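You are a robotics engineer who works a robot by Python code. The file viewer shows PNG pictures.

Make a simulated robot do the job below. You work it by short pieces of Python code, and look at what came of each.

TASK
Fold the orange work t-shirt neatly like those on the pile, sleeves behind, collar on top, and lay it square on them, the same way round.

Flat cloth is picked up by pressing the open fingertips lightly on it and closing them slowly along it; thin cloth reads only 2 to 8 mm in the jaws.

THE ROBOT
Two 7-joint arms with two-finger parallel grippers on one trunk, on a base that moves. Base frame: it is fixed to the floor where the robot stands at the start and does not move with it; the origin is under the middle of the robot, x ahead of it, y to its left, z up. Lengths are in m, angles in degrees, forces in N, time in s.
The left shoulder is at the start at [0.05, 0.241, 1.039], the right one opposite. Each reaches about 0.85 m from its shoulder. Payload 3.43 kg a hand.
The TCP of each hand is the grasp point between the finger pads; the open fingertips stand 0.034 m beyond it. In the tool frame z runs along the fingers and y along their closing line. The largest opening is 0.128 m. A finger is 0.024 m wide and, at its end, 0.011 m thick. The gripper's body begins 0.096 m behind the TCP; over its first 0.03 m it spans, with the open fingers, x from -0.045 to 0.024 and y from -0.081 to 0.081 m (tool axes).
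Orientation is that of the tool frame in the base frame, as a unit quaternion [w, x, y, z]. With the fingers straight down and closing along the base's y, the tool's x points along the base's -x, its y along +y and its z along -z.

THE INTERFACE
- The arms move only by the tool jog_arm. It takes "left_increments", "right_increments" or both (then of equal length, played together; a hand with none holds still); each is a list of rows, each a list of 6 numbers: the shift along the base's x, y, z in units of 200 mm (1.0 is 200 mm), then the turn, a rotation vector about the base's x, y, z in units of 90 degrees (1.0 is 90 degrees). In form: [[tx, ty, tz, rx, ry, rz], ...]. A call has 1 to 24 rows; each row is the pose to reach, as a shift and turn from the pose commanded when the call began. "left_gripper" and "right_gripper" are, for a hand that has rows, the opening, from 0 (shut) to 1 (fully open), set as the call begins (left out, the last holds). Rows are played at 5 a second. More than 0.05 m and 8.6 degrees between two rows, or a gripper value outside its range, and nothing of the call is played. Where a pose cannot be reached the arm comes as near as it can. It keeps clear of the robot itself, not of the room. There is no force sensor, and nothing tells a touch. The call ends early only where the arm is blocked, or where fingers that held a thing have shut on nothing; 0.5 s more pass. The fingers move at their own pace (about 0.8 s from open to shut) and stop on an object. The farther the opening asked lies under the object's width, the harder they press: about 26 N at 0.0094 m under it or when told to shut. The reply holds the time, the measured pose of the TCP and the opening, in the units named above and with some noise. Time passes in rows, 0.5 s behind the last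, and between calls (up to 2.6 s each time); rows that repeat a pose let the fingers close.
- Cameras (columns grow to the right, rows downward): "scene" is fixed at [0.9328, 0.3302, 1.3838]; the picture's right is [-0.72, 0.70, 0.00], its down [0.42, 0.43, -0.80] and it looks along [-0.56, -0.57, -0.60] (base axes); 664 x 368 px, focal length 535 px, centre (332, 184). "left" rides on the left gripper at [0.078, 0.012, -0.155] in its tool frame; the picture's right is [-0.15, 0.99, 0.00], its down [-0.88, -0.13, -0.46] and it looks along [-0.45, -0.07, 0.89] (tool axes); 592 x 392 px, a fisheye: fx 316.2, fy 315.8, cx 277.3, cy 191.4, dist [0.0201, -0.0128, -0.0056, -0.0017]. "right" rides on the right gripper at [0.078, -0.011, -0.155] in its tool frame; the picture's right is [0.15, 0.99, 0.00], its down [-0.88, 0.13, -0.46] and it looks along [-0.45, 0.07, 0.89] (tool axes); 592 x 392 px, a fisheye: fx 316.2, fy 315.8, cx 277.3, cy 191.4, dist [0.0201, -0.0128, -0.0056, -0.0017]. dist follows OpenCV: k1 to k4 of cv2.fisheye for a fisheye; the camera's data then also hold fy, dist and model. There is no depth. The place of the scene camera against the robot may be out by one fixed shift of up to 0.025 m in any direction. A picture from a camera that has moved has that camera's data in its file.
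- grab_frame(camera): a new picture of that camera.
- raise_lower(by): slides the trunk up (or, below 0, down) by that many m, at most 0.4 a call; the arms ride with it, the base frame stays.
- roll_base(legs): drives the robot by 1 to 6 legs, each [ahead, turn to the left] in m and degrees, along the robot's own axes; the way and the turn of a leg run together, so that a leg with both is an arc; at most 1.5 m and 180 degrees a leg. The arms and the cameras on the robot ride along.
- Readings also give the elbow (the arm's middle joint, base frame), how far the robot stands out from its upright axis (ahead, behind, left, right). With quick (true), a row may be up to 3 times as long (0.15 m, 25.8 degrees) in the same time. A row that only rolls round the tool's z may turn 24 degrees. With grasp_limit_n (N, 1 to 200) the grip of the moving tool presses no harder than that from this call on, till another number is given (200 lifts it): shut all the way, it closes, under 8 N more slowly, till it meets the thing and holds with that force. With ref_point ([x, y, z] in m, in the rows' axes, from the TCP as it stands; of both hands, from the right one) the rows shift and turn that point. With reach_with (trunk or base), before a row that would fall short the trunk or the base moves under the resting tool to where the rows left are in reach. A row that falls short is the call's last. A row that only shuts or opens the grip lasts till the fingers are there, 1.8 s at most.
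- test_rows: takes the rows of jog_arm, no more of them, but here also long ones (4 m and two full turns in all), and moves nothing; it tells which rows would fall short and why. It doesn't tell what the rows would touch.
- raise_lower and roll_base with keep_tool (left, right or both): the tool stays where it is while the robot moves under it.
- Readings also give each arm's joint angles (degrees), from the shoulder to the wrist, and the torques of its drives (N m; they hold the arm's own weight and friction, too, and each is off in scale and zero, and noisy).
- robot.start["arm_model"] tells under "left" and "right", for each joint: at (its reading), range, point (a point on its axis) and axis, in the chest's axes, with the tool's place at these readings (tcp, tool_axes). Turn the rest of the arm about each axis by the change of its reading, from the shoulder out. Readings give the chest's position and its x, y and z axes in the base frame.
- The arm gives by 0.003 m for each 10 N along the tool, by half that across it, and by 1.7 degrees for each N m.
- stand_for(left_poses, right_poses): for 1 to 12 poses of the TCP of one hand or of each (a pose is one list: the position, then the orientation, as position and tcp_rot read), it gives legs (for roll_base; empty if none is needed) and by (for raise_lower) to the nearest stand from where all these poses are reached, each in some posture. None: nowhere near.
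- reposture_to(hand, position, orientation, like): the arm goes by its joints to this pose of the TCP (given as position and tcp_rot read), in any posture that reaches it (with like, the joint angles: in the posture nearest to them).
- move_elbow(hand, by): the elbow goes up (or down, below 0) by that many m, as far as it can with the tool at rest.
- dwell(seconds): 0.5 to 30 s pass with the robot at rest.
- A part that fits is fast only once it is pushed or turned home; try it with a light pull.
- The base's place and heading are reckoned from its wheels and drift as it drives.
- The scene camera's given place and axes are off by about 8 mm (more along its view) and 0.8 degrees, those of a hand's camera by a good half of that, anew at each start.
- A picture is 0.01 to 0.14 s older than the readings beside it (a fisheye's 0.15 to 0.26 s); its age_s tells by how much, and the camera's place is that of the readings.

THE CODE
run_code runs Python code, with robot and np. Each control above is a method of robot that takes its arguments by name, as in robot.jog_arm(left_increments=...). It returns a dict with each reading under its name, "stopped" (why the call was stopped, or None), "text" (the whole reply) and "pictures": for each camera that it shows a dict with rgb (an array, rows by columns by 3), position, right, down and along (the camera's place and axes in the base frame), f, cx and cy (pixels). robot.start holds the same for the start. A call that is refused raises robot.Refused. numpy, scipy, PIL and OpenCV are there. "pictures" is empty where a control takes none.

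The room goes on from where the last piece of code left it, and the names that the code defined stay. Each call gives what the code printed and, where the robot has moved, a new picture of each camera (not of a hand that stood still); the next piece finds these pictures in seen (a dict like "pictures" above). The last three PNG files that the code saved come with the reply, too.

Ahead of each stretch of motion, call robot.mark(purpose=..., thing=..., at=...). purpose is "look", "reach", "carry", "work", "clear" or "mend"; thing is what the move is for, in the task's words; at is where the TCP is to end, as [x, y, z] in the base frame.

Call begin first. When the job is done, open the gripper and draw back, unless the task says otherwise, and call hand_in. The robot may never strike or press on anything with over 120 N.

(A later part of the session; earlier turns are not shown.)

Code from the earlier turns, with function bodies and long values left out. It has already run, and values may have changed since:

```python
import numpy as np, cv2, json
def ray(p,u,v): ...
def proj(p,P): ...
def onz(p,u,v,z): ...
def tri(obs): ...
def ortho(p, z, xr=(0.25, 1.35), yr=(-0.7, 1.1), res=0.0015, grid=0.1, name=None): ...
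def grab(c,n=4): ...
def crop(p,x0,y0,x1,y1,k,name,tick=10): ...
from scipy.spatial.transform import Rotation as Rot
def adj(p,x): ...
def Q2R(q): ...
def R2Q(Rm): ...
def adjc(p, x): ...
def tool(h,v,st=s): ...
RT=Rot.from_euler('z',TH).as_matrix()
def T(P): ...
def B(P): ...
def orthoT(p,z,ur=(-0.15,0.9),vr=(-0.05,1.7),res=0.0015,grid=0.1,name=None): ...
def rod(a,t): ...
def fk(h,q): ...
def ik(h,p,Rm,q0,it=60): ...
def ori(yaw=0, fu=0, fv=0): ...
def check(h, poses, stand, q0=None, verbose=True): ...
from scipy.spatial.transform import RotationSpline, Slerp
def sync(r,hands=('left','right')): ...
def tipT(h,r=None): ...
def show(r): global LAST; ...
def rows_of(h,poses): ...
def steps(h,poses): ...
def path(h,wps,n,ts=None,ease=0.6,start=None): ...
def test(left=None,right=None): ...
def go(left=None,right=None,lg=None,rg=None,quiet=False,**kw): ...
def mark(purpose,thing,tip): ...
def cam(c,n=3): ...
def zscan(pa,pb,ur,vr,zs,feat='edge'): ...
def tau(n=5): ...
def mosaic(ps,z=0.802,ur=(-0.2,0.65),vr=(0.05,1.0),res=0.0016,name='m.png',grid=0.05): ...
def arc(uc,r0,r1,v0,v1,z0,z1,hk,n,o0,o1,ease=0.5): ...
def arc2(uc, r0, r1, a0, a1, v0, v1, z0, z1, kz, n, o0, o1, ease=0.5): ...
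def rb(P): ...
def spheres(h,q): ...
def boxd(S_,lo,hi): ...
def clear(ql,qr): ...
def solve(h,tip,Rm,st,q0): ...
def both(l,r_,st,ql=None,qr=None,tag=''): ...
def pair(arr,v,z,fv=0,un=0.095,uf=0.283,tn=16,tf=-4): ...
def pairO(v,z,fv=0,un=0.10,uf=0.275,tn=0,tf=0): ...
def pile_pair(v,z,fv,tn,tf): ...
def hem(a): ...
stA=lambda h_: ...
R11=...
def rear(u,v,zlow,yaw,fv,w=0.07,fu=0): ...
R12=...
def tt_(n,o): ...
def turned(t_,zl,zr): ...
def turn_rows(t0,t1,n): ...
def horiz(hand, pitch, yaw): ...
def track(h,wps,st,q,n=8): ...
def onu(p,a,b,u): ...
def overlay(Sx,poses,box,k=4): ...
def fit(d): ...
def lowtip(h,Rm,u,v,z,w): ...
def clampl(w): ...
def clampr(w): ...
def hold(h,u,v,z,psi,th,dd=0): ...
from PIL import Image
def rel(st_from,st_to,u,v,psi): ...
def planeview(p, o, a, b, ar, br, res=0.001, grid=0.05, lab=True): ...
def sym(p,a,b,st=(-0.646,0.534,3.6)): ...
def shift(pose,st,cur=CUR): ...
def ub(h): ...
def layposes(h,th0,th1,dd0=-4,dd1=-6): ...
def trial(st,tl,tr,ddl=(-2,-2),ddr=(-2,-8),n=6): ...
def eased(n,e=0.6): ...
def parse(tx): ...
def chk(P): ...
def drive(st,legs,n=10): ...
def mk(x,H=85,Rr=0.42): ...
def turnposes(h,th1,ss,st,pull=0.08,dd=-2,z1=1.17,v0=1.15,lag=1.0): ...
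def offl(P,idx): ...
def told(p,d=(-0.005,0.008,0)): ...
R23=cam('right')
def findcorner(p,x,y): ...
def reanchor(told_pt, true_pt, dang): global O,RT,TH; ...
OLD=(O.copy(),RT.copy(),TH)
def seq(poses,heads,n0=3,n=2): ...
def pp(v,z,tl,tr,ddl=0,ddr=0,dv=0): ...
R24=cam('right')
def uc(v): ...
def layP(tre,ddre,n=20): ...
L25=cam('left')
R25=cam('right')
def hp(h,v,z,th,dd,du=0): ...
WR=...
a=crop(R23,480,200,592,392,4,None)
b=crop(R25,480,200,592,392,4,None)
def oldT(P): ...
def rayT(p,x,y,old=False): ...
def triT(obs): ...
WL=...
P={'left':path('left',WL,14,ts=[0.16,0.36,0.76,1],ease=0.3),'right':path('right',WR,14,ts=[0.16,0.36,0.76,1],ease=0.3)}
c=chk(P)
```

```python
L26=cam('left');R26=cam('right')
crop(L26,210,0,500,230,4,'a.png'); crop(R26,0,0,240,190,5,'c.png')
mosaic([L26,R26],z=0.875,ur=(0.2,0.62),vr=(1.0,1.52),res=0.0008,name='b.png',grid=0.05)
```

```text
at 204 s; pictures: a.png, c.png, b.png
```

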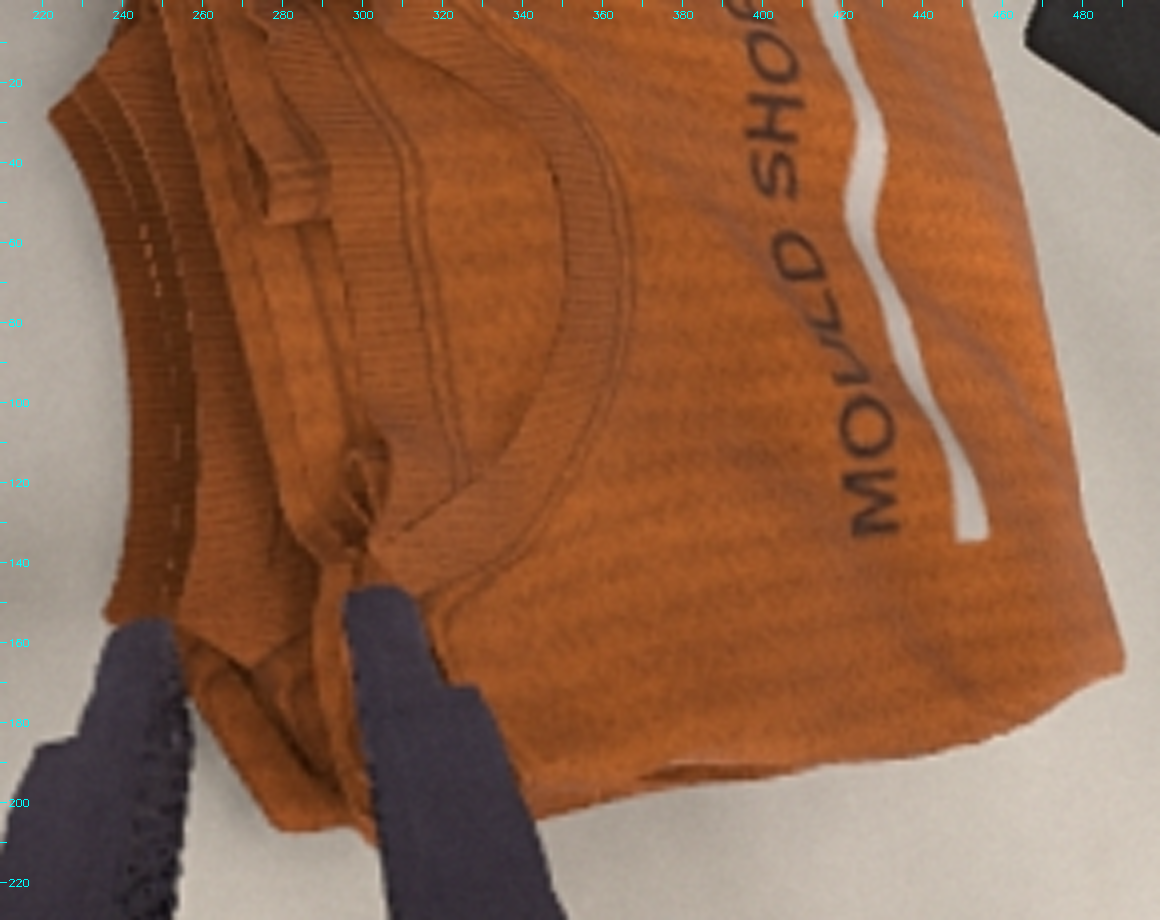

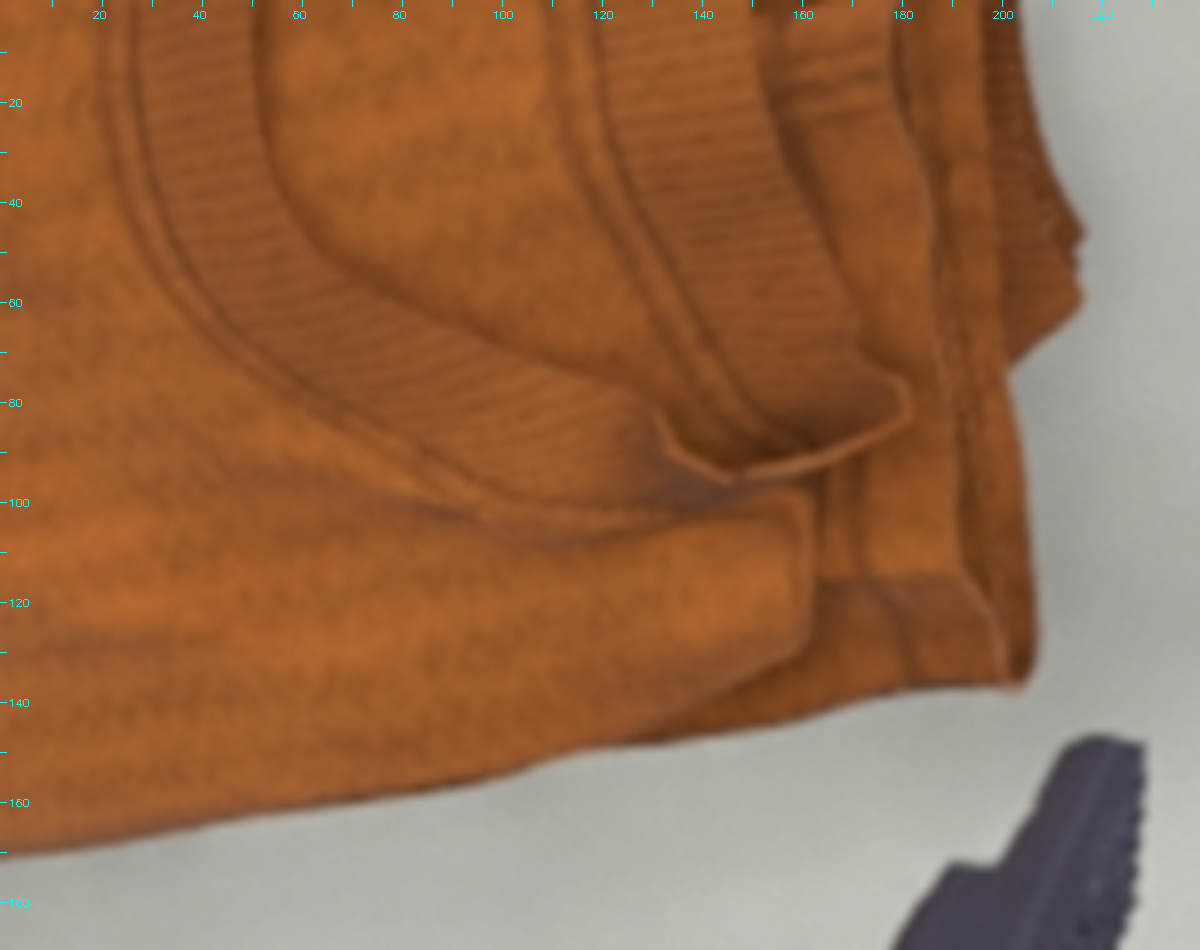

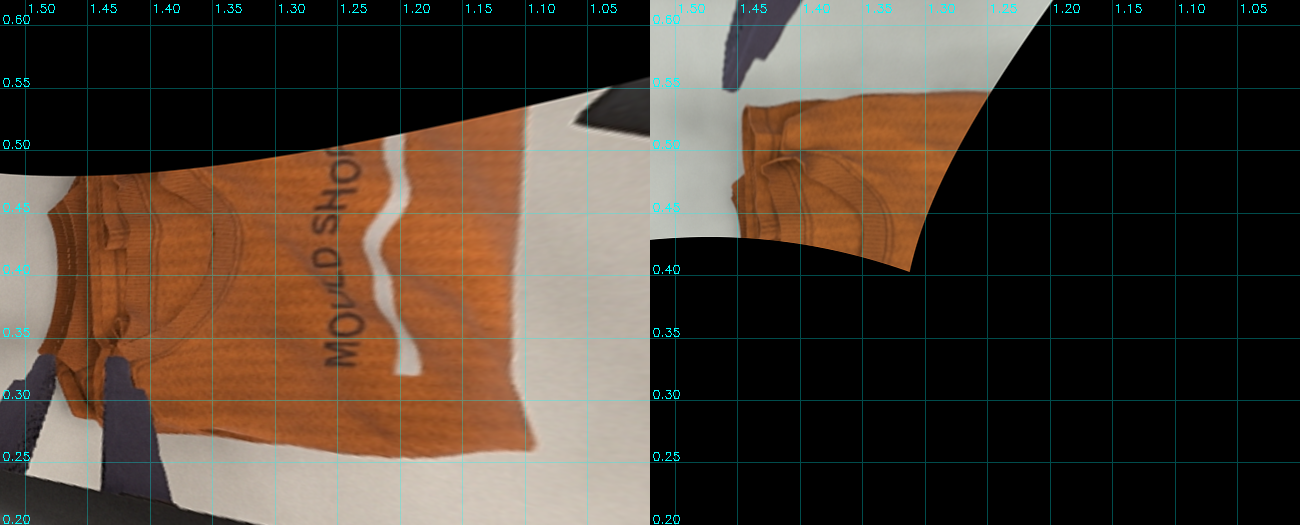

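```python
tt_('bar near end',[(L25,371.5,144),(L26,452,134.5)])
tt_('fold near corner',[(L25,398,180),(L26,490,166)])
tt_('O',[(L25,348,110),(L26,426,106)])
tt_('D',[(L25,329,65),(L26,409,63),(R25,113,5)])
tt_('S',[(L25,322,40),(L26,402,43),(R25,119,38)])
tt_('H',[(L25,324,20),(L26,403,27),(R25,117,63)])
tt_('O2',[(L26,403,12),(R25,117,90)])
tt_('flap stitch',[(L26,283,44),(R26,166,16)])
# plane sweep between two views for a height map
def sweep(pa,pb,ur,vr,zs,res=0.001,win=21):
    best=None
    def im(p,z):
        U=np.arange(ur[1],ur[0],-res); V=np.arange(vr[1],vr[0],-res)
        G=np.stack([*np.meshgrid(U,V,indexing='ij'),np.full((len(U),len(V)),z)],-1)
        x,y=proj(p,B(G.reshape(-1,3))); x=x.reshape(G.shape[:2]).astype(np.float32); y=y.reshape(G.shape[:2]).astype(np.float32)
        g=cv2.remap(p['rgb'].astype(np.float32).sum(2),x,y,cv2.INTER_LINEAR,borderValue=np.nan)
        return g
    S_=[]
    for z in zs:
        a,b=im(pa,z),im(pb,z); m=np.isfinite(a)&np.isfinite(b); a=np.nan_to_num(a);b=np.nan_to_num(b)
        bl=lambda x:cv2.blur(x,(win,win))
        n=(bl(a*b)-bl(a)*bl(b))/np.sqrt(np.maximum((bl(a*a)-bl(a)**2)*(bl(b*b)-bl(b)**2),1))
        S_.append(np.where(bl(m.astype(np.float32))>0.99,n,-1))
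    S_=np.array(S_); return zs[S_.argmax(0)],S_.max(0)
zs=np.arange(0.85,0.915,0.001)
for pa,pb,ur,vr in((L26,R26,(0.41,0.49),(1.30,1.45)),(L26,R25,(0.41,0.52),(1.12,1.32)),(L26,L25,(0.26,0.50),(1.12,1.34))):
    Z,Cn=sweep(pa,pb,ur,vr,zs)
    print('v',np.arange(vr[1],vr[0],-0.001)[10::20].round(2))
    for i in range(10,Z.shape[0],20): print(round(ur[1]-i*0.001,2),' '.join(f'{z:.3f}' if c>0.75 else '  .  ' for z,c in zip(Z[i,10::20],Cn[i,10::20])))
```

```text
bar near end [0.322 1.23  0.897] [0.0003, 0.0003]
fold near corner [0.27  1.151 0.904] [0.0001, 0.0001]
O [0.359 1.26  0.887] [0.0, 0.0]
D [0.417 1.251 0.871] [0.0058, 0.0019, 0.0063]
S [0.444 1.254 0.871] [0.0037, 0.0021, 0.0042]
H [0.462 1.257 0.88 ] [0.0013, 0.0008, 0.0017]
O2 [0.471 1.276 0.901] [0.0007, 0.0007]
flap stitch [0.438 1.423 0.868] [0.003, 0.003]
v [1.44 1.42 1.4  1.38 1.36 1.34 1.32]
0.48   .     .     .     .     .     .     .  
0.46   .   0.868   .     .     .     .     .  
0.44   .     .     .     .     .     .     .  
0.42   .     .     .     .     .     .     .  
v [1.31 1.29 1.27 1.25 1.23 1.21 1.19 1.17 1.15 1.13]
0.51   .     .     .     .     .     .   0.858 0.859   .     .  
0.49   .     .     .     .   0.886 0.874 0.861 0.913 0.904 0.892
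0.47   .     .     .   0.901 0.888 0.876 0.864 0.910 0.903 0.893
0.45   .     .   0.915 0.900 0.890 0.884 0.874 0.908 0.903 0.886
0.43   .     .   0.912 0.907 0.895 0.874 0.915 0.908 0.902 0.885
0.41   .     .     .     .     .     .   0.914 0.905 0.900 0.891
v [1.33 1.31 1.29 1.27 1.25 1.23 1.21 1.19 1.17 1.15 1.13]
0.49   .     .     .     .     .     .     .     .     .   0.894 0.888
0.47   .     .     .     .   0.890 0.893   .     .   0.850   .   0.888
0.45   .     .     .   0.876 0.893 0.894   .     .     .     .   0.890
0.43   .     .     .   0.876 0.876 0.876 0.881   .     .     .   0.892
0.41   .     .     .     .     .   0.877 0.880   .   0.891 0.893 0.891
0.39 0.880 0.881   .     .     .   0.883   .     .     .   0.892 0.891
0.37   .     .     .   0.887 0.890 0.888   .     .     .     .   0.887
0.35   .     .     .   0.886 0.891 0.895   .     .     .     .   0.886
0.33   .     .     .   0.884 0.889 0.896 0.898   .     .     .     .  
0.31   .     .     .     .     .   0.895   .   0.907 0.901 0.898   .  
0.29   .     .     .     .   0.905 0.893 0.901 0.904 0.900 0.901 0.890
0.27 0.909 0.896 0.882 0.880 0.895 0.898 0.898 0.900 0.901 0.898 0.889
at 204 s; pictures: none, as the robot has not moved
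```

```python
oP=ori(-93,12,0)
P={'right':path('right',[((0.50,1.40,0.975),ori(-25,18,5)),((0.38,1.20,0.985),ori(-80,13,0)),((0.335,1.14,0.96),oP)],16,ts=[0.3,0.75,1],ease=0.5)}
c=chk(P); print(c,steps('right',P['right']))
Q={'right':P['right'][1::2]+[((0.335,1.13,0.868),oP),((0.4,1.13,0.92),oP),((0.47,1.125,0.868),oP)]}; print(chk(Q))
if c=='OK':
    mark('reach','fold of the orange t-shirt',(0.335,1.14,0.96))
    r=go(None,P['right'],rg=0.006)
```

```text
OK (np.float64(0.0538), np.float64(11.3))
OK
Traceback (most recent call last):
  File "code119", line 7, in <module>
    r=go(None,P['right'],rg=0.006)
  File "code9", line 40, in go
    r=robot.jog_arm(**kw)
Refused: row 7 steps farther than a row can; nothing moved
at 204 s; pictures: scene
```

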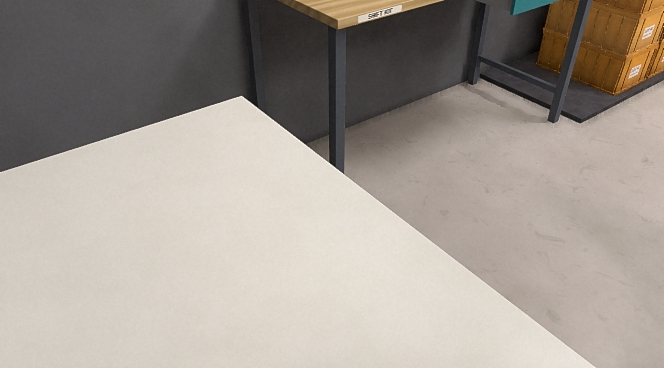

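```python
P={'right':path('right',[((0.495,1.39,0.975),ori(-28,18,4)),((0.39,1.21,0.985),ori(-75,13,0)),((0.335,1.14,0.96),oP)],20,ts=[0.32,0.72,1],ease=0.45)}
c=chk(P); s_=steps('right',P['right']); print(c,s_)
if c=='OK' and s_[0]<0.05 and s_[1]<8.6:
    mark('reach','fold of the orange t-shirt',(0.335,1.14,0.96))
    r=go(None,P['right'],rg=0.006)
```

```text
OK (np.float64(0.0416), np.float64(8.5))
t 208.7 stopped None base [-0.233  1.42 ] 18.0 chest z 1.2033 out [0.6, 0.28, 0.36, 0.6]
  left tip [0.3263 1.4825 0.9303] cmd [0.3265 1.4828 0.93  ] z-axis [ 0.35 -0.45 -0.82] y-axis [-0.05 -0.88  0.47] w 0.0279 
     q [84.9, 14.4, -92.2, 79.2, -90.3, 50.9, 47.9] tau [14.64, -0.98, 6.81, 0.45, -0.03, -0.65, 0.0]
  right tip [0.3345 1.14   0.9604] cmd [0.335 1.14  0.96 ] z-axis [ 0.21  0.   -0.98] y-axis [ 0.98 -0.05  0.21] w 0.0061 
     q [113.9, 79.3, -113.0, 107.8, -94.4, 80.6, -40.6] tau [10.39, -4.24, 4.64, -0.35, -0.13, -0.18, -0.04]
at 209 s; pictures: scene, right
```

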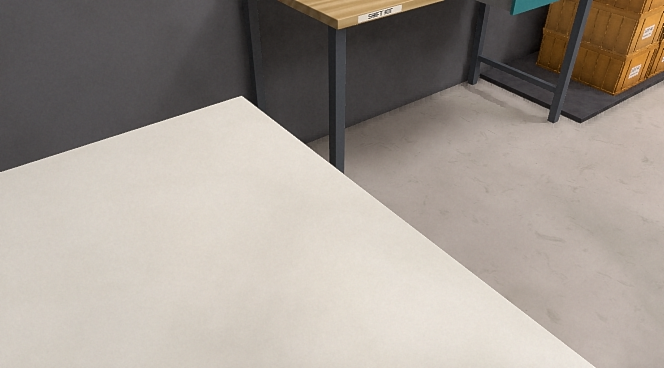

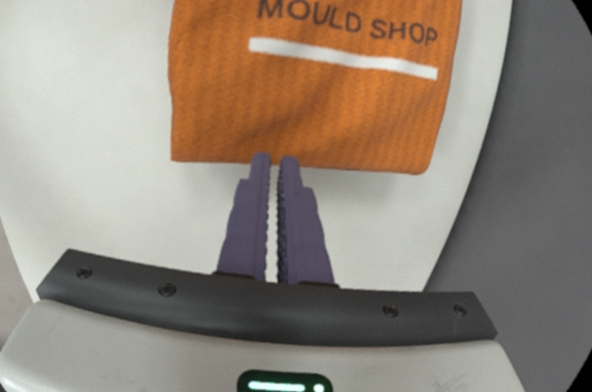

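```python
L27=cam('left');R27=cam('right')
crop(R27,150,0,480,200,4,'a.png')
mosaic([L27,R27],z=0.885,ur=(0.2,0.62),vr=(1.0,1.52),res=0.0008,name='b.png',grid=0.05)
tt_('bar near end',[(L27,452,134.5),(R27,249,44)])
tt_('fold near corner',[(L27,490,166),(R27,172,159)])
tt_('M',[(L27,428,128),(R27,270,8)])
tt_('D',[(L27,409,63),(R27,358,24)])
tt_('S',[(L27,402,43),(R27,387,28)])
tt_('H',[(L27,403,27),(R27,401,31)])
tt_('O2',[(L27,403,12),(R27,417,34)])
Z,Cn=sweep(L27,R27,(0.26,0.52),(1.10,1.28),zs,win=25)
print('v',np.arange(1.28,1.10,-0.001)[10::20].round(2))
for i in range(10,Z.shape[0],20): print(round(0.52-i*0.001,2),' '.join(f'{z:.3f}' if c>0.7 else '  .  ' for z,c in zip(Z[i,10::20],Cn[i,10::20])))
```

```text
bar near end [0.321 1.217 0.889] [0.0001, 0.0001]
fold near corner [0.263 1.118 0.886] [0.0024, 0.0024]
M [0.335 1.249 0.877] [0.0018, 0.0018]
D [0.42  1.248 0.868] [0.0018, 0.0018]
S [0.449 1.25  0.868] [0.0039, 0.0039]
H [0.465 1.25  0.874] [0.0005, 0.0005]
O2 [0.482 1.251 0.881] [0.0011, 0.0011]
v [1.27 1.25 1.23 1.21 1.19 1.17 1.15 1.13 1.11]
0.51   .     .     .     .     .     .     .     .     .  
0.49   .     .   0.881 0.882   .     .     .     .     .  
0.47   .     .   0.884 0.885   .     .     .     .     .  
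0.45   .   0.864   .   0.884 0.886 0.884 0.888   .     .  
0.43   .   0.864 0.868 0.868 0.879 0.856   .     .     .  
0.41   .     .     .     .   0.874 0.871 0.864   .   0.870
0.39   .     .   0.874 0.875 0.878 0.885 0.882   .   0.871
0.37   .     .     .     .   0.881 0.887 0.888   .   0.915
0.35   .     .   0.888 0.889   .   0.889 0.887   .     .  
0.33   .     .   0.888 0.892   .     .     .     .   0.871
0.31   .     .   0.887 0.892   .     .     .   0.864 0.876
0.29   .     .   0.885 0.887   .     .     .     .   0.881
0.27   .     .   0.889   .     .   0.886 0.877 0.885 0.885
at 209 s; pictures: a.png, b.png
```

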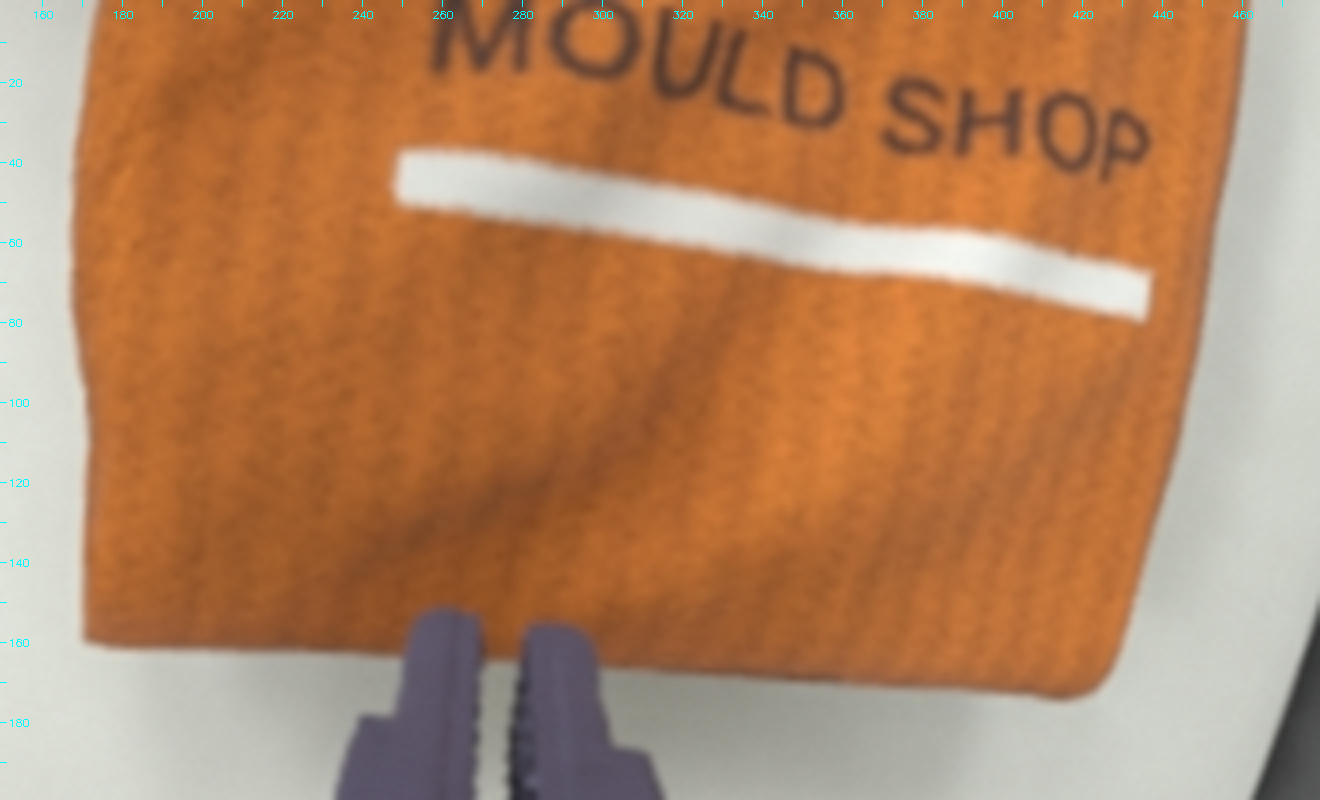

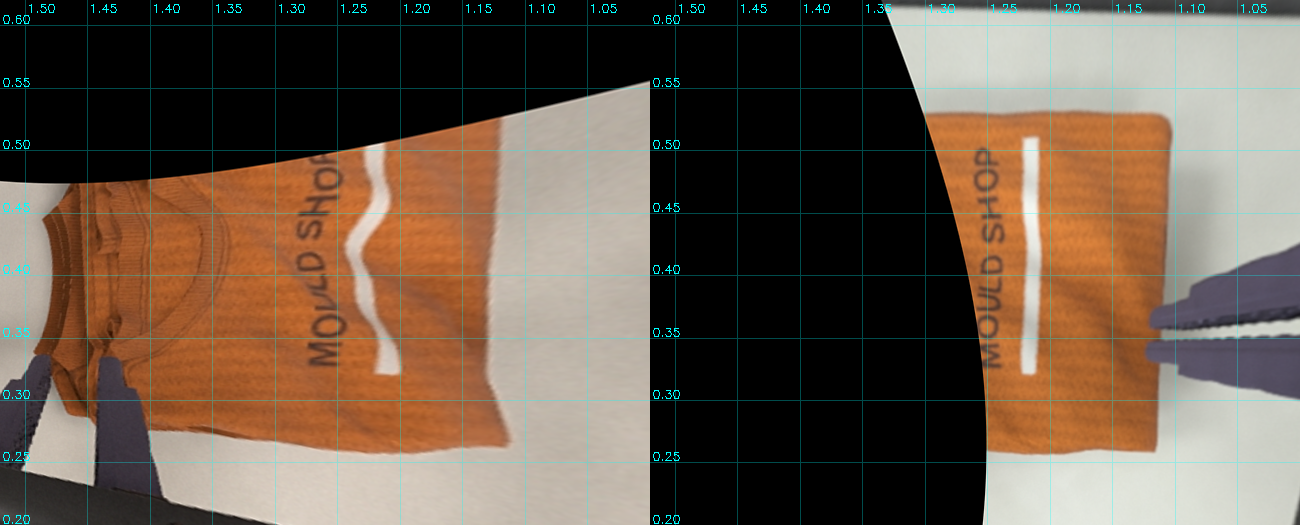

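```python
oV=ori(-93,0,0)
P={'right':path('right',[((0.325,1.138,0.905),oV),((0.325,1.138,0.870),oV)],6,ts=[0.55,1])}
Q={'right':P['right']+[((0.39,1.135,0.92),oV),((0.465,1.13,0.91),oV),((0.465,1.13,0.868),oV)]}
print(chk(Q),steps('right',P['right']))
mark('work','press the fold of the orange t-shirt flat',(0.325,1.138,0.870))
r=go(None,P['right'])
L28=cam('left',2)
z=tipT('right',r)[0][2]
if z<0.875:
    pts=[((0.325,1.138,0.870),oV)]*4+[((0.326,1.138,0.880),oV),((0.335,1.138,0.905),oV),((0.35,1.137,0.92),oV)]
    r=go(None,pts,rg=0.095)
    L29=cam('left',2)
    Image.fromarray(np.concatenate([crop(p,300,0,520,220,2,None) for p in(L27,L28,L29)],1)).save('a.png')
```

```text
OK (np.float64(0.0236), np.float64(5.4))
t 210.3 stopped None base [-0.233  1.42 ] 18.0 chest z 1.2045 out [0.6, 0.28, 0.36, 0.59]
  left tip [0.3263 1.4826 0.9301] cmd [0.3265 1.4828 0.93  ] z-axis [ 0.35 -0.45 -0.82] y-axis [-0.05 -0.88  0.47] w 0.0279 
     q [84.8, 14.3, -92.3, 79.2, -90.4, 50.8, 47.9] tau [13.94, -0.7, 6.45, 0.7, 0.03, -0.59, -0.04]
  right tip [0.3245 1.1381 0.8706] cmd [0.325 1.138 0.87 ] z-axis [-0.  0. -1.] y-axis [ 1.   -0.05 -0.  ] w 0.0061 
     q [103.4, 70.9, -118.5, 94.8, -86.8, 73.9, -46.6] tau [12.9, -1.71, 4.03, 0.01, -0.1, 0.0, -0.1]
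t 214.7 stopped None base [-0.233  1.42 ] 18.0 chest z 1.2045 out [0.6, 0.28, 0.36, 0.58]
  left tip [0.3263 1.4826 0.9302] cmd [0.3265 1.4828 0.93  ] z-axis [ 0.35 -0.45 -0.82] y-axis [-0.05 -0.88  0.47] w 0.0279 
     q [84.8, 14.4, -92.3, 79.2, -90.4, 50.8, 47.9] tau [14.17, -0.64, 6.65, 0.33, -0.03, -0.63, -0.13]
  right tip [0.3491 1.1371 0.9206] cmd [0.35  1.137 0.92 ] z-axis [-0.  0. -1.] y-axis [ 1.   -0.05 -0.  ] w 0.0945 
     q [106.8, 68.6, -114.6, 89.2, -83.6, 81.2, -50.1] tau [13.3, -3.43, 4.2, -1.19, -0.09, -0.15, -0.09]
at 215 s; pictures: scene, right, a.png
```

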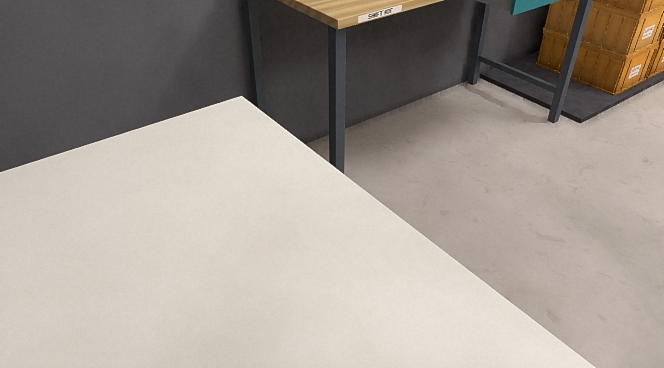

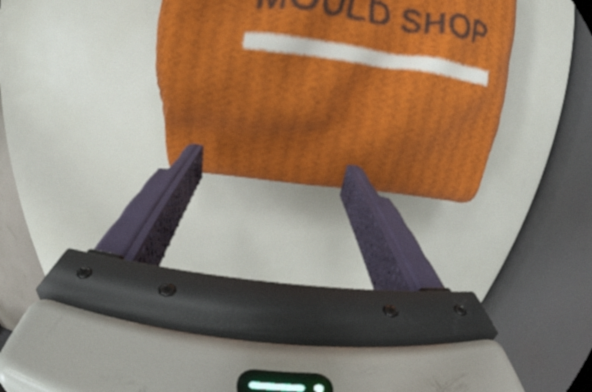

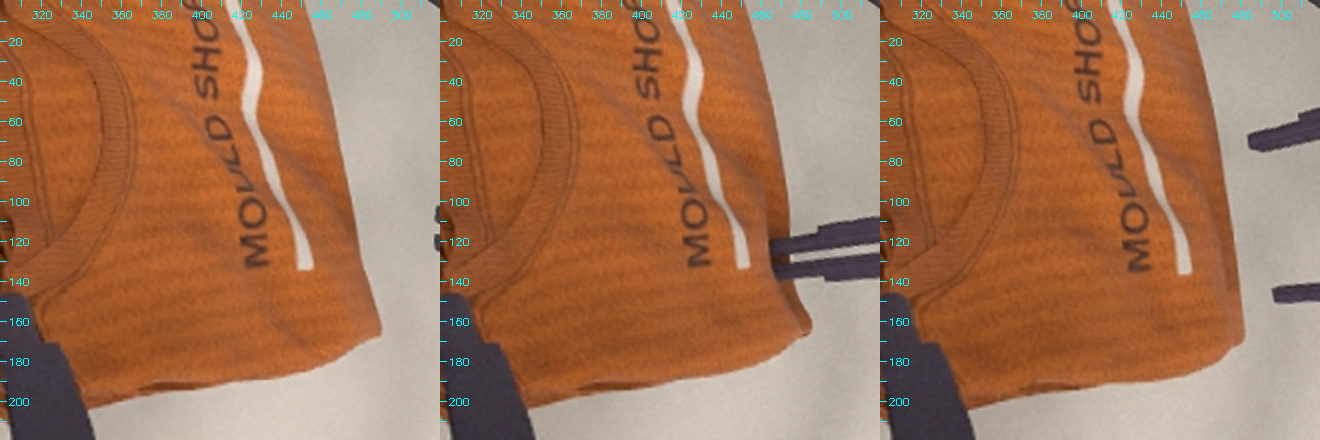

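```python
P={'right':path('right',[((0.42,1.133,0.922),oV),((0.463,1.13,0.90),oV),((0.465,1.13,0.866),oV)],8,ts=[0.38,0.68,1],ease=0.4)}
print(chk(P),steps('right',P['right']))
mark('work','press the fold of the orange t-shirt flat',(0.465,1.13,0.866))
r=go(None,P['right'],rg=0.006)
z=tipT('right',r)[0][2]
if z<0.872:
    pts=[((0.465,1.13,0.866),oV)]*4+[((0.463,1.132,0.880),oV),((0.45,1.145,0.905),oV),((0.425,1.175,0.915),oV),((0.405,1.197,0.905),oV),((0.40,1.20,0.885),oV),((0.40,1.20,0.871),oV)]
    print(chk({'right':pts}),steps('right',pts))
    r=go(None,pts,rg=0.105)
    L30=cam('left',2)
    Image.fromarray(np.concatenate([crop(p,300,0,520,220,3,None) for p in(L29,L30)],1)).save('a.png')
```

```text
OK (np.float64(0.0304), np.float64(0.0))
t 216.8 stopped None base [-0.233  1.42 ] 18.0 chest z 1.2043 out [0.64, 0.28, 0.36, 0.54]
  left tip [0.3261 1.4829 0.9302] cmd [0.3265 1.4828 0.93  ] z-axis [ 0.35 -0.45 -0.82] y-axis [-0.05 -0.88  0.47] w 0.0279 
     q [84.8, 14.4, -92.3, 79.2, -90.4, 50.8, 47.9] tau [13.59, -0.32, 6.85, 0.63, 0.01, -0.63, -0.1]
  right tip [0.4643 1.1306 0.8676] cmd [0.465 1.13  0.866] z-axis [ 0.  0. -1.] y-axis [ 1.   -0.05  0.  ] w 0.032 
     q [91.4, 45.5, -112.0, 43.7, -73.6, 76.3, -73.0] tau [17.39, 0.3, 1.93, -1.73, -0.28, -0.1, -0.03]
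OK (np.float64(0.0403), np.float64(0.0))
t 220.8 stopped None base [-0.233  1.42 ] 18.0 chest z 1.205 out [0.6, 0.28, 0.36, 0.54]
  left tip [0.3261 1.4827 0.9303] cmd [0.3265 1.4828 0.93  ] z-axis [ 0.35 -0.45 -0.82] y-axis [-0.05 -0.88  0.47] w 0.0279 
     q [84.8, 14.3, -92.3, 79.1, -90.5, 50.7, 47.9] tau [14.6, -1.0, 6.8, 0.39, -0.06, -0.67, -0.11]
  right tip [0.3998 1.2007 0.8722] cmd [0.4   1.2   0.871] z-axis [ 0.  0. -1.] y-axis [ 1.   -0.05  0.  ] w 0.1054 
     q [98.1, 52.3, -115.6, 73.8, -79.6, 73.1, -49.8] tau [15.48, -0.9, 3.44, -0.3, 0.14, -0.01, -0.01]
at 222 s; pictures: scene, right, a.png
```

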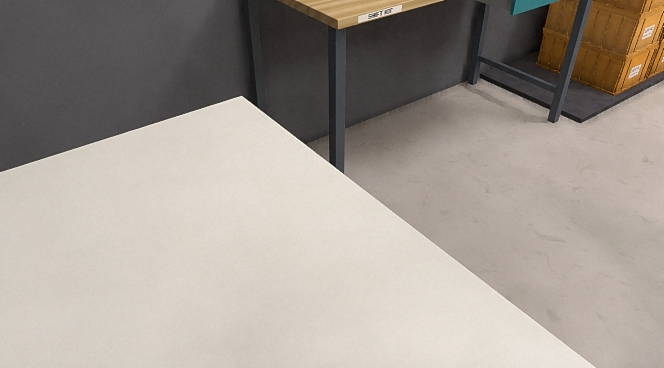

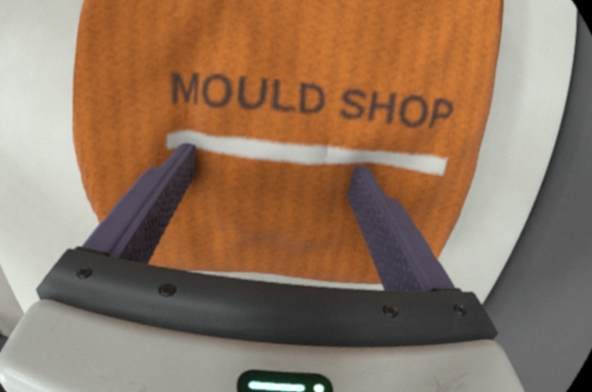

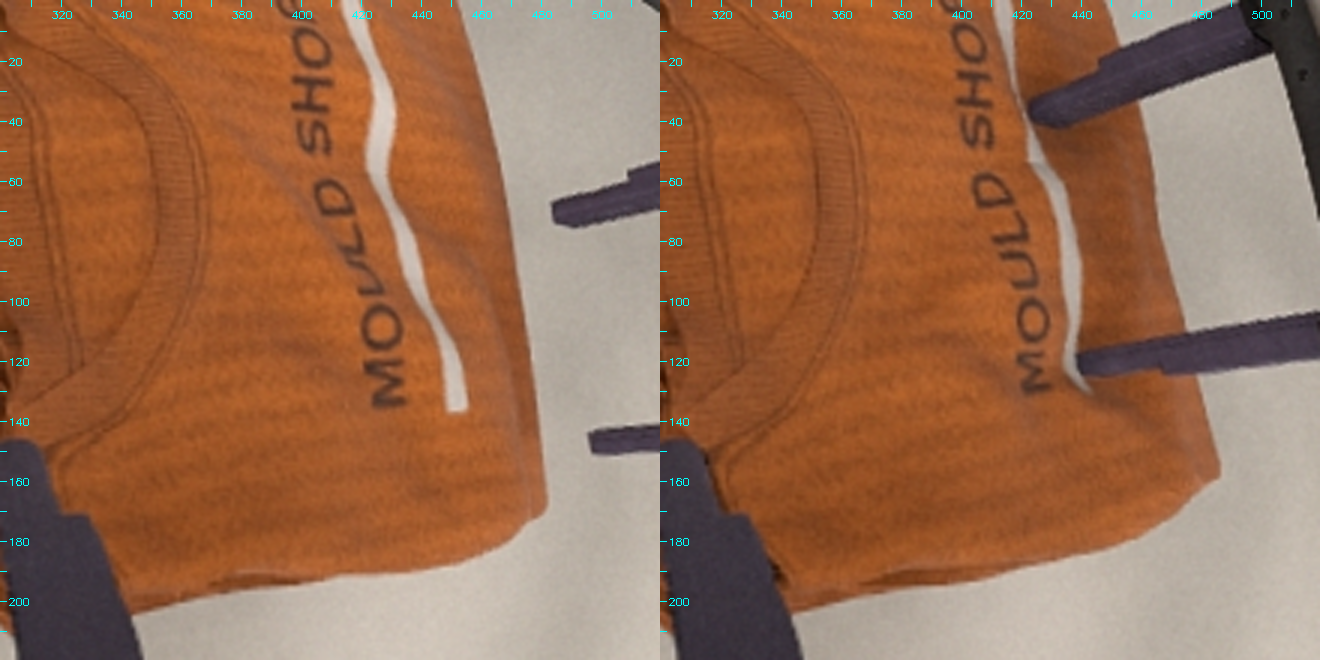

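```python
oL=Rot.from_euler('z',-47,degrees=True).as_matrix()@ori(180,62,0)
PL=path('left',[((0.30,1.488,0.975),Slerp([0,1],Rot.from_matrix([tipT('left')[1],oL]))(0.3).as_matrix()),((0.205,1.48,1.005),oL)],14,ts=[0.35,1])
PR=path('right',[((0.40,1.20,0.895),oV),((0.39,1.24,1.0),oV),((0.37,1.30,1.09),ori(-93,6,0))],14,ts=[0.2,0.6,1])
P={'left':PL,'right':PR}; c=chk(P); print(c,steps('left',PL),steps('right',PR))
if c=='OK':
    mark('clear','folded orange t-shirt',(0.37,1.30,1.09))
    r=go(PL,PR,lg=0.128,rg=0.128)
```

```text
OK (np.float64(0.0166), np.float64(7.0)) (np.float64(0.0366), np.float64(1.6))
t 225.4 stopped None base [-0.233  1.42 ] 18.0 chest z 1.2043 out [0.61, 0.28, 0.5, 0.52]
  left tip [0.205  1.48   1.0053] cmd [0.205 1.48  1.005] z-axis [ 0.6  -0.65 -0.47] y-axis [-0.73 -0.68  0.  ] w 0.1278 
     q [79.6, 42.9, -94.1, 126.7, -138.6, 30.0, 41.3] tau [10.5, 0.26, 6.3, 1.7, -0.28, -0.63, -0.06]
  right tip [0.3697 1.3001 1.0904] cmd [0.37 1.3  1.09] z-axis [ 0.1   0.   -0.99] y-axis [ 0.99 -0.05  0.1 ] w 0.1278 
     q [120.4, 44.7, -108.2, 82.3, -74.2, 93.0, -33.9] tau [17.0, -2.57, 4.02, -2.75, -0.07, -0.1, -0.13]
at 225 s; pictures: scene, right, left
```

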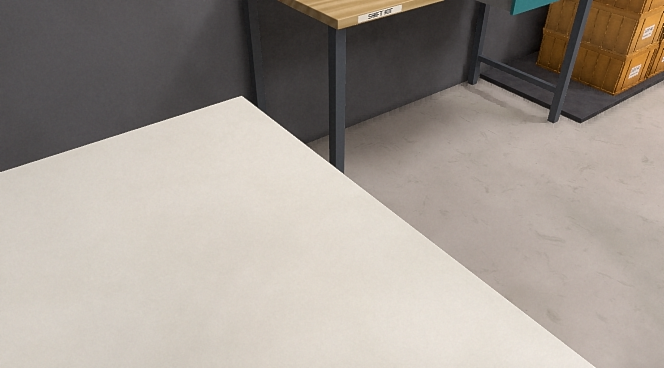

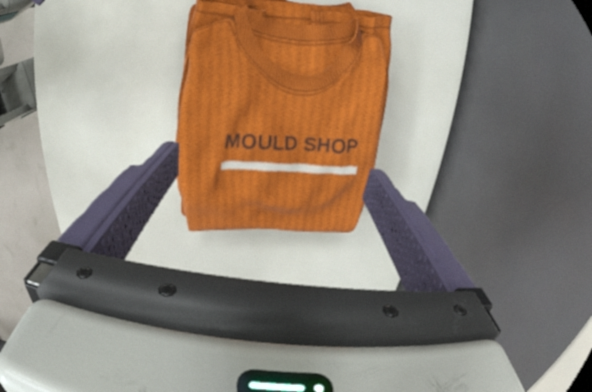

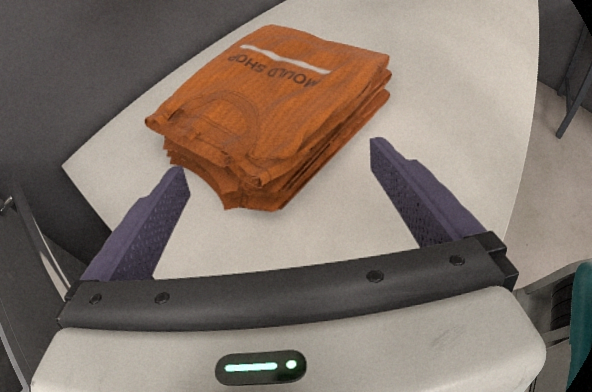

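```python
L31=cam('left',5);R31=cam('right',5)
crop(L31,130,10,410,225,5,'a.png'); crop(R31,160,0,410,245,4,'c.png')
im=orthoT(R31,0.873,(0.2,0.62),(1.03,1.52),0.0006,0.05)
# outline of the pile's top shirt as measured before the lay-down
out=np.array([(0.257,1.105),(0.262,1.17),(0.266,1.30),(0.275,1.423),(0.325,1.437),(0.341,1.452),(0.412,1.435),(0.483,1.446),(0.497,1.428),(0.545,1.413),(0.542,1.31),(0.532,1.16),(0.528,1.09)])
pts=np.stack([(1.52-out[:,1])/0.0006,(0.62-out[:,0])/0.0006],1).round().astype(np.int32)
im=im.copy(); cv2.polylines(im,[pts],True,(0,0,255),1); Image.fromarray(im).save('b.png')
Z,Cn=sweep(L31,R31,(0.26,0.54),(1.10,1.44),zs,win=25)
print('v   ',np.arange(1.44,1.10,-0.001)[10::25].round(2))
for i in range(10,Z.shape[0],25): print(round(0.54-i*0.001,2),' '.join(f'{z:.3f}' if c>0.7 else '  .  ' for z,c in zip(Z[i,10::25],Cn[i,10::25])))
```

```text
v    [1.43 1.41 1.38 1.36 1.33 1.31 1.28 1.26 1.23 1.21 1.18 1.16 1.13 1.11]
0.53 0.871 0.870   .     .     .     .     .     .     .   0.900 0.898   .   0.878   .  
0.51   .   0.874 0.872   .     .     .     .     .   0.883 0.882 0.893 0.864   .   0.871
0.48   .     .   0.874 0.914   .     .     .     .   0.882 0.879   .     .   0.866 0.871
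0.46   .     .     .   0.858 0.872   .     .     .   0.879 0.878   .   0.904   .   0.871
0.43   .   0.865 0.859 0.871   .     .     .     .   0.873 0.873   .     .     .   0.867
0.41   .     .   0.857 0.868   .   0.851   .     .   0.876 0.875   .     .   0.882 0.864
0.38   .     .     .     .     .     .   0.880   .   0.877 0.875 0.886   .     .   0.866
0.36   .     .     .     .     .     .     .     .   0.877 0.875   .     .     .   0.868
0.33   .     .   0.873   .     .     .   0.881 0.880 0.880 0.879 0.887   .     .   0.850
0.31   .     .     .     .     .     .     .   0.885 0.888 0.892   .   0.868   .   0.871
0.28   .     .     .     .     .     .     .   0.892 0.894 0.900   .     .     .   0.871
at 225 s; pictures: a.png, c.png, b.png
```

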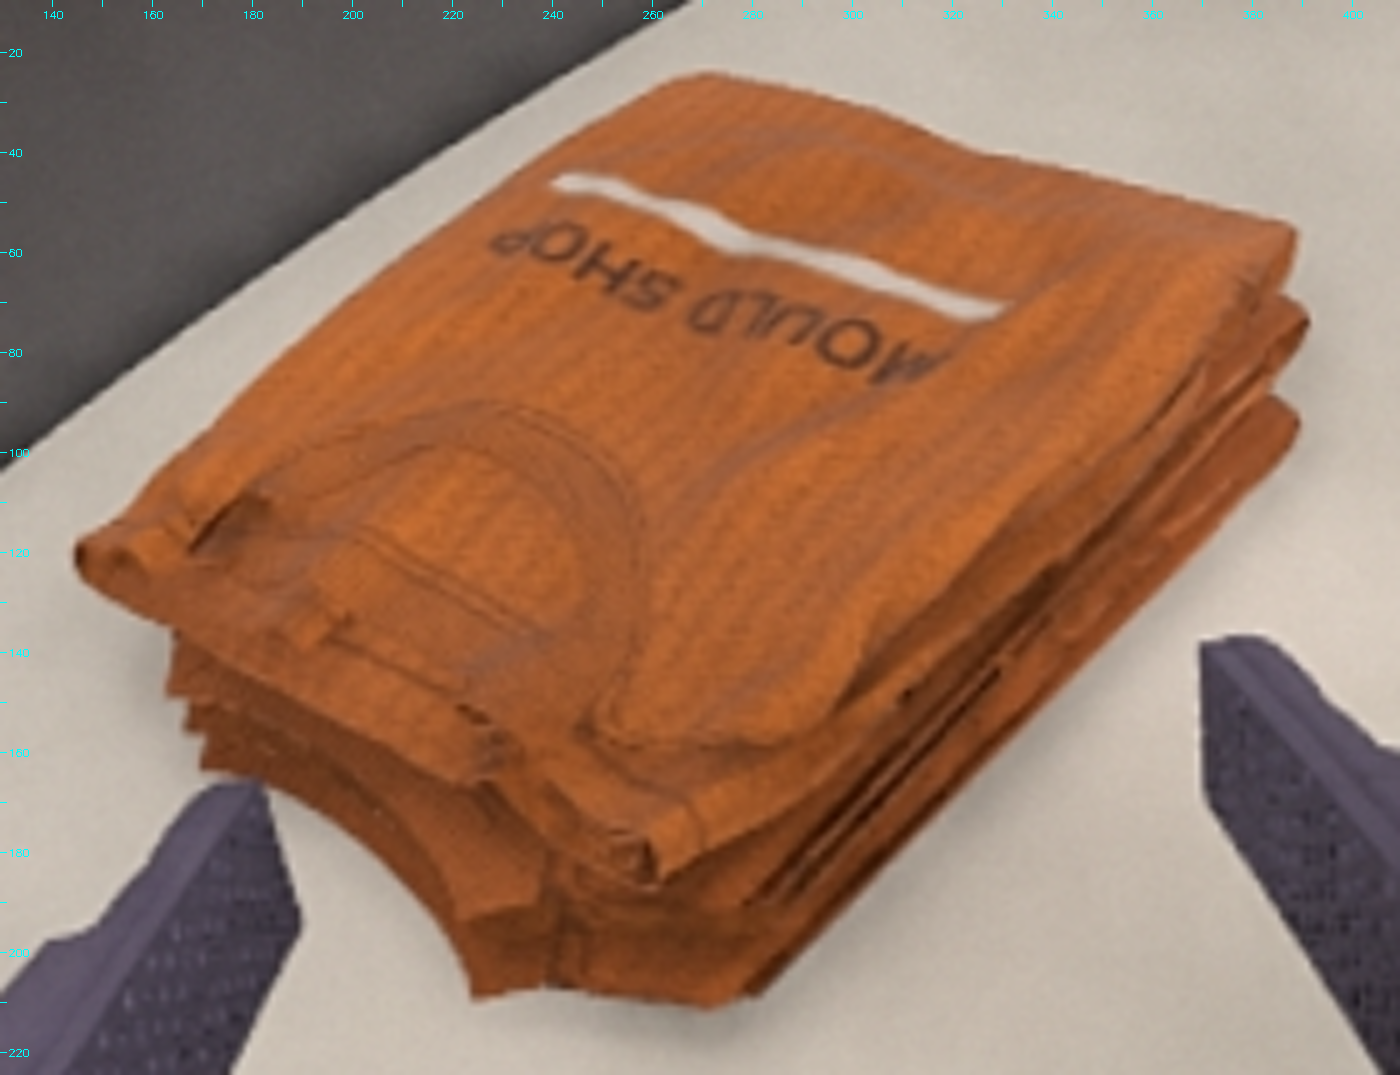

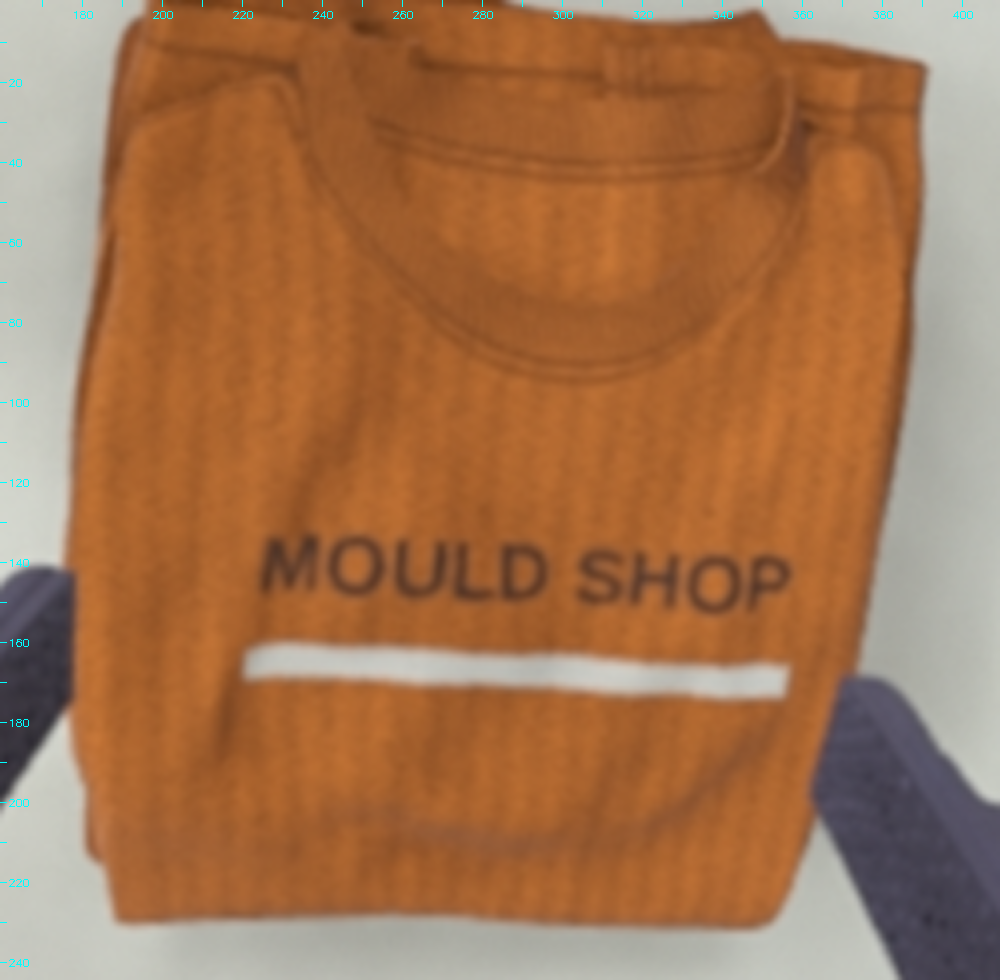

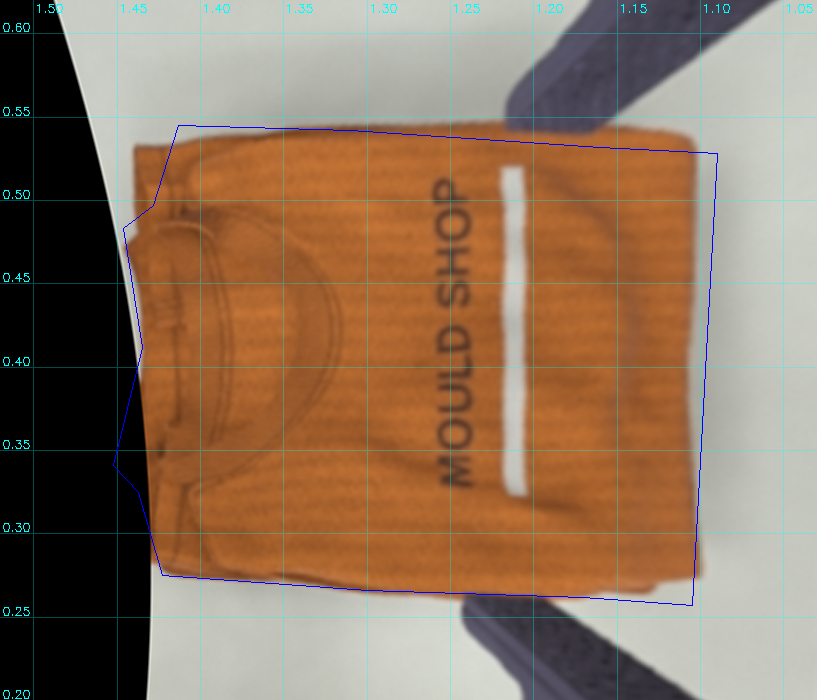

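```python
def onu(p,x,y,u):
    o,d=rayT(p,x,y); return (o+d*(u-o[0])/d[0]).round(3)
print('near edge',[onu(L31,x,y,u).tolist() for (x,y),u in(((388,56),0.275),((378,70),0.268),((362,88),0.266),((335,104),0.268),((305,133),0.275),((292,155),0.282))])
print('near ridge',[onu(L31,x,y,0.285).tolist() for x,y in((365,62),(345,76),(320,92))])
print('far sil',[onu(L31,x,y,0.53).tolist() for x,y in((268,24),(250,33),(230,48),(205,66),(180,88),(160,107),(146,118))])
print('pile near top edge',[onu(L31,x,y,u).tolist() for (x,y),u in(((391,73),0.258),((340,130),0.265),((285,190),0.275))])
print('pile bottom corner',T(onz(L31,272,211,0.805)).round(3),T(onz(L26,279,207,0.805)).round(3),T(onz(L25,179,244,0.805)).round(3))
tt_('bottom shirt neck tip',[(L31,224,209),(L25,109,160)])
tt_('top pile neck tip',[(L31,223,193),(L25,149,155)])
```

```text
near edge [[0.275, 1.113, 0.877], [0.268, 1.169, 0.881], [0.266, 1.228, 0.882], [0.268, 1.3, 0.901], [0.275, 1.358, 0.893], [0.282, 1.379, 0.868]]
near ridge [[0.285, 1.183, 0.897], [0.285, 1.245, 0.906], [0.285, 1.308, 0.919]]
far sil [[0.53, 1.127, 0.883], [0.53, 1.18, 0.888], [0.53, 1.237, 0.885], [0.53, 1.301, 0.884], [0.53, 1.363, 0.878], [0.53, 1.41, 0.872], [0.53, 1.441, 0.873]]
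pile near top edge [[0.258, 1.135, 0.86], [0.265, 1.292, 0.848], [0.275, 1.408, 0.833]]
pile bottom corner [0.283 1.432 0.805] [0.276 1.431 0.805] [0.275 1.424 0.805]
bottom shirt neck tip [0.342 1.467 0.805] [0.0007, 0.0007]
top pile neck tip [0.338 1.459 0.839] [0.0012, 0.0012]
at 225 s; pictures: none, as the robot has not moved
```

```python
oE=ori(-3,4,0)
PR=path('right',[((0.30,1.272,0.94),ori(-10,4,0)),((0.292,1.268,0.90),oE),((0.292,1.268,0.873),oE)],17,ts=[0.72,0.87,1],ease=0.3)
c=chk({'right':PR}); s_=steps('right',PR); print(c,s_)
if c=='OK' and s_[1]<8.6:
    mark('work','press the near edge of the orange t-shirt flat',(0.292,1.268,0.873))
    r=go(None,PR,rg=0.006)
    L32=cam('left',2); crop(L32,130,10,410,225,3,'a.png')
```

```text
OK (np.float64(0.0185), np.float64(8.8))
at 225 s; pictures: scene
```

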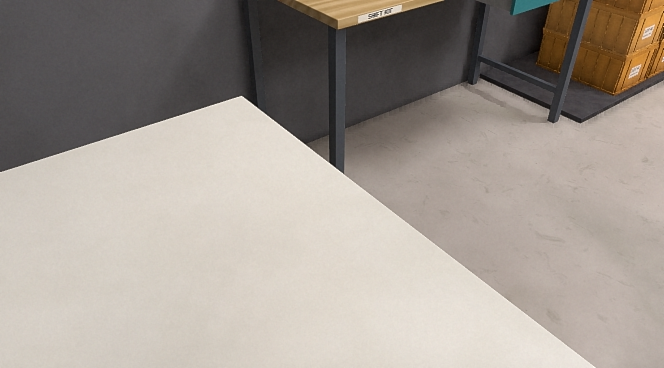

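```python
PR=path('right',[((0.30,1.272,0.94),ori(-10,4,0)),((0.292,1.268,0.90),oE),((0.292,1.268,0.873),oE)],18,ts=[0.72,0.87,1],ease=0.3)
c=chk({'right':PR}); s_=steps('right',PR); print(c,s_)
if c=='OK' and s_[1]<8.6:
    mark('work','press the near edge of the orange t-shirt flat',(0.292,1.268,0.873))
    r=go(None,PR,rg=0.006)
    L32=cam('left',2); crop(L32,130,10,410,225,3,'a.png')
```

```text
OK (np.float64(0.0176), np.float64(8.3))
t 229.6 stopped None base [-0.233  1.42 ] 18.0 chest z 1.2048 out [0.5, 0.28, 0.5, 0.57]
  left tip [0.205  1.4801 1.0054] cmd [0.205 1.48  1.005] z-axis [ 0.6  -0.65 -0.47] y-axis [-0.73 -0.68  0.  ] w 0.1278 
     q [79.5, 42.8, -94.1, 126.6, -138.5, 30.0, 41.4] tau [10.08, 0.11, 6.43, 1.35, -0.35, -0.69, -0.02]
  right tip [0.292  1.2683 0.8728] cmd [0.292 1.268 0.873] z-axis [ 0.07 -0.   -1.  ] y-axis [0.05 1.   0.  ] w 0.0051 
     q [100.3, 58.7, -114.7, 107.7, -93.5, 71.7, -109.9] tau [13.88, -0.75, 3.83, 0.36, 0.01, -0.02, -0.07]
at 230 s; pictures: scene, right, a.png
```

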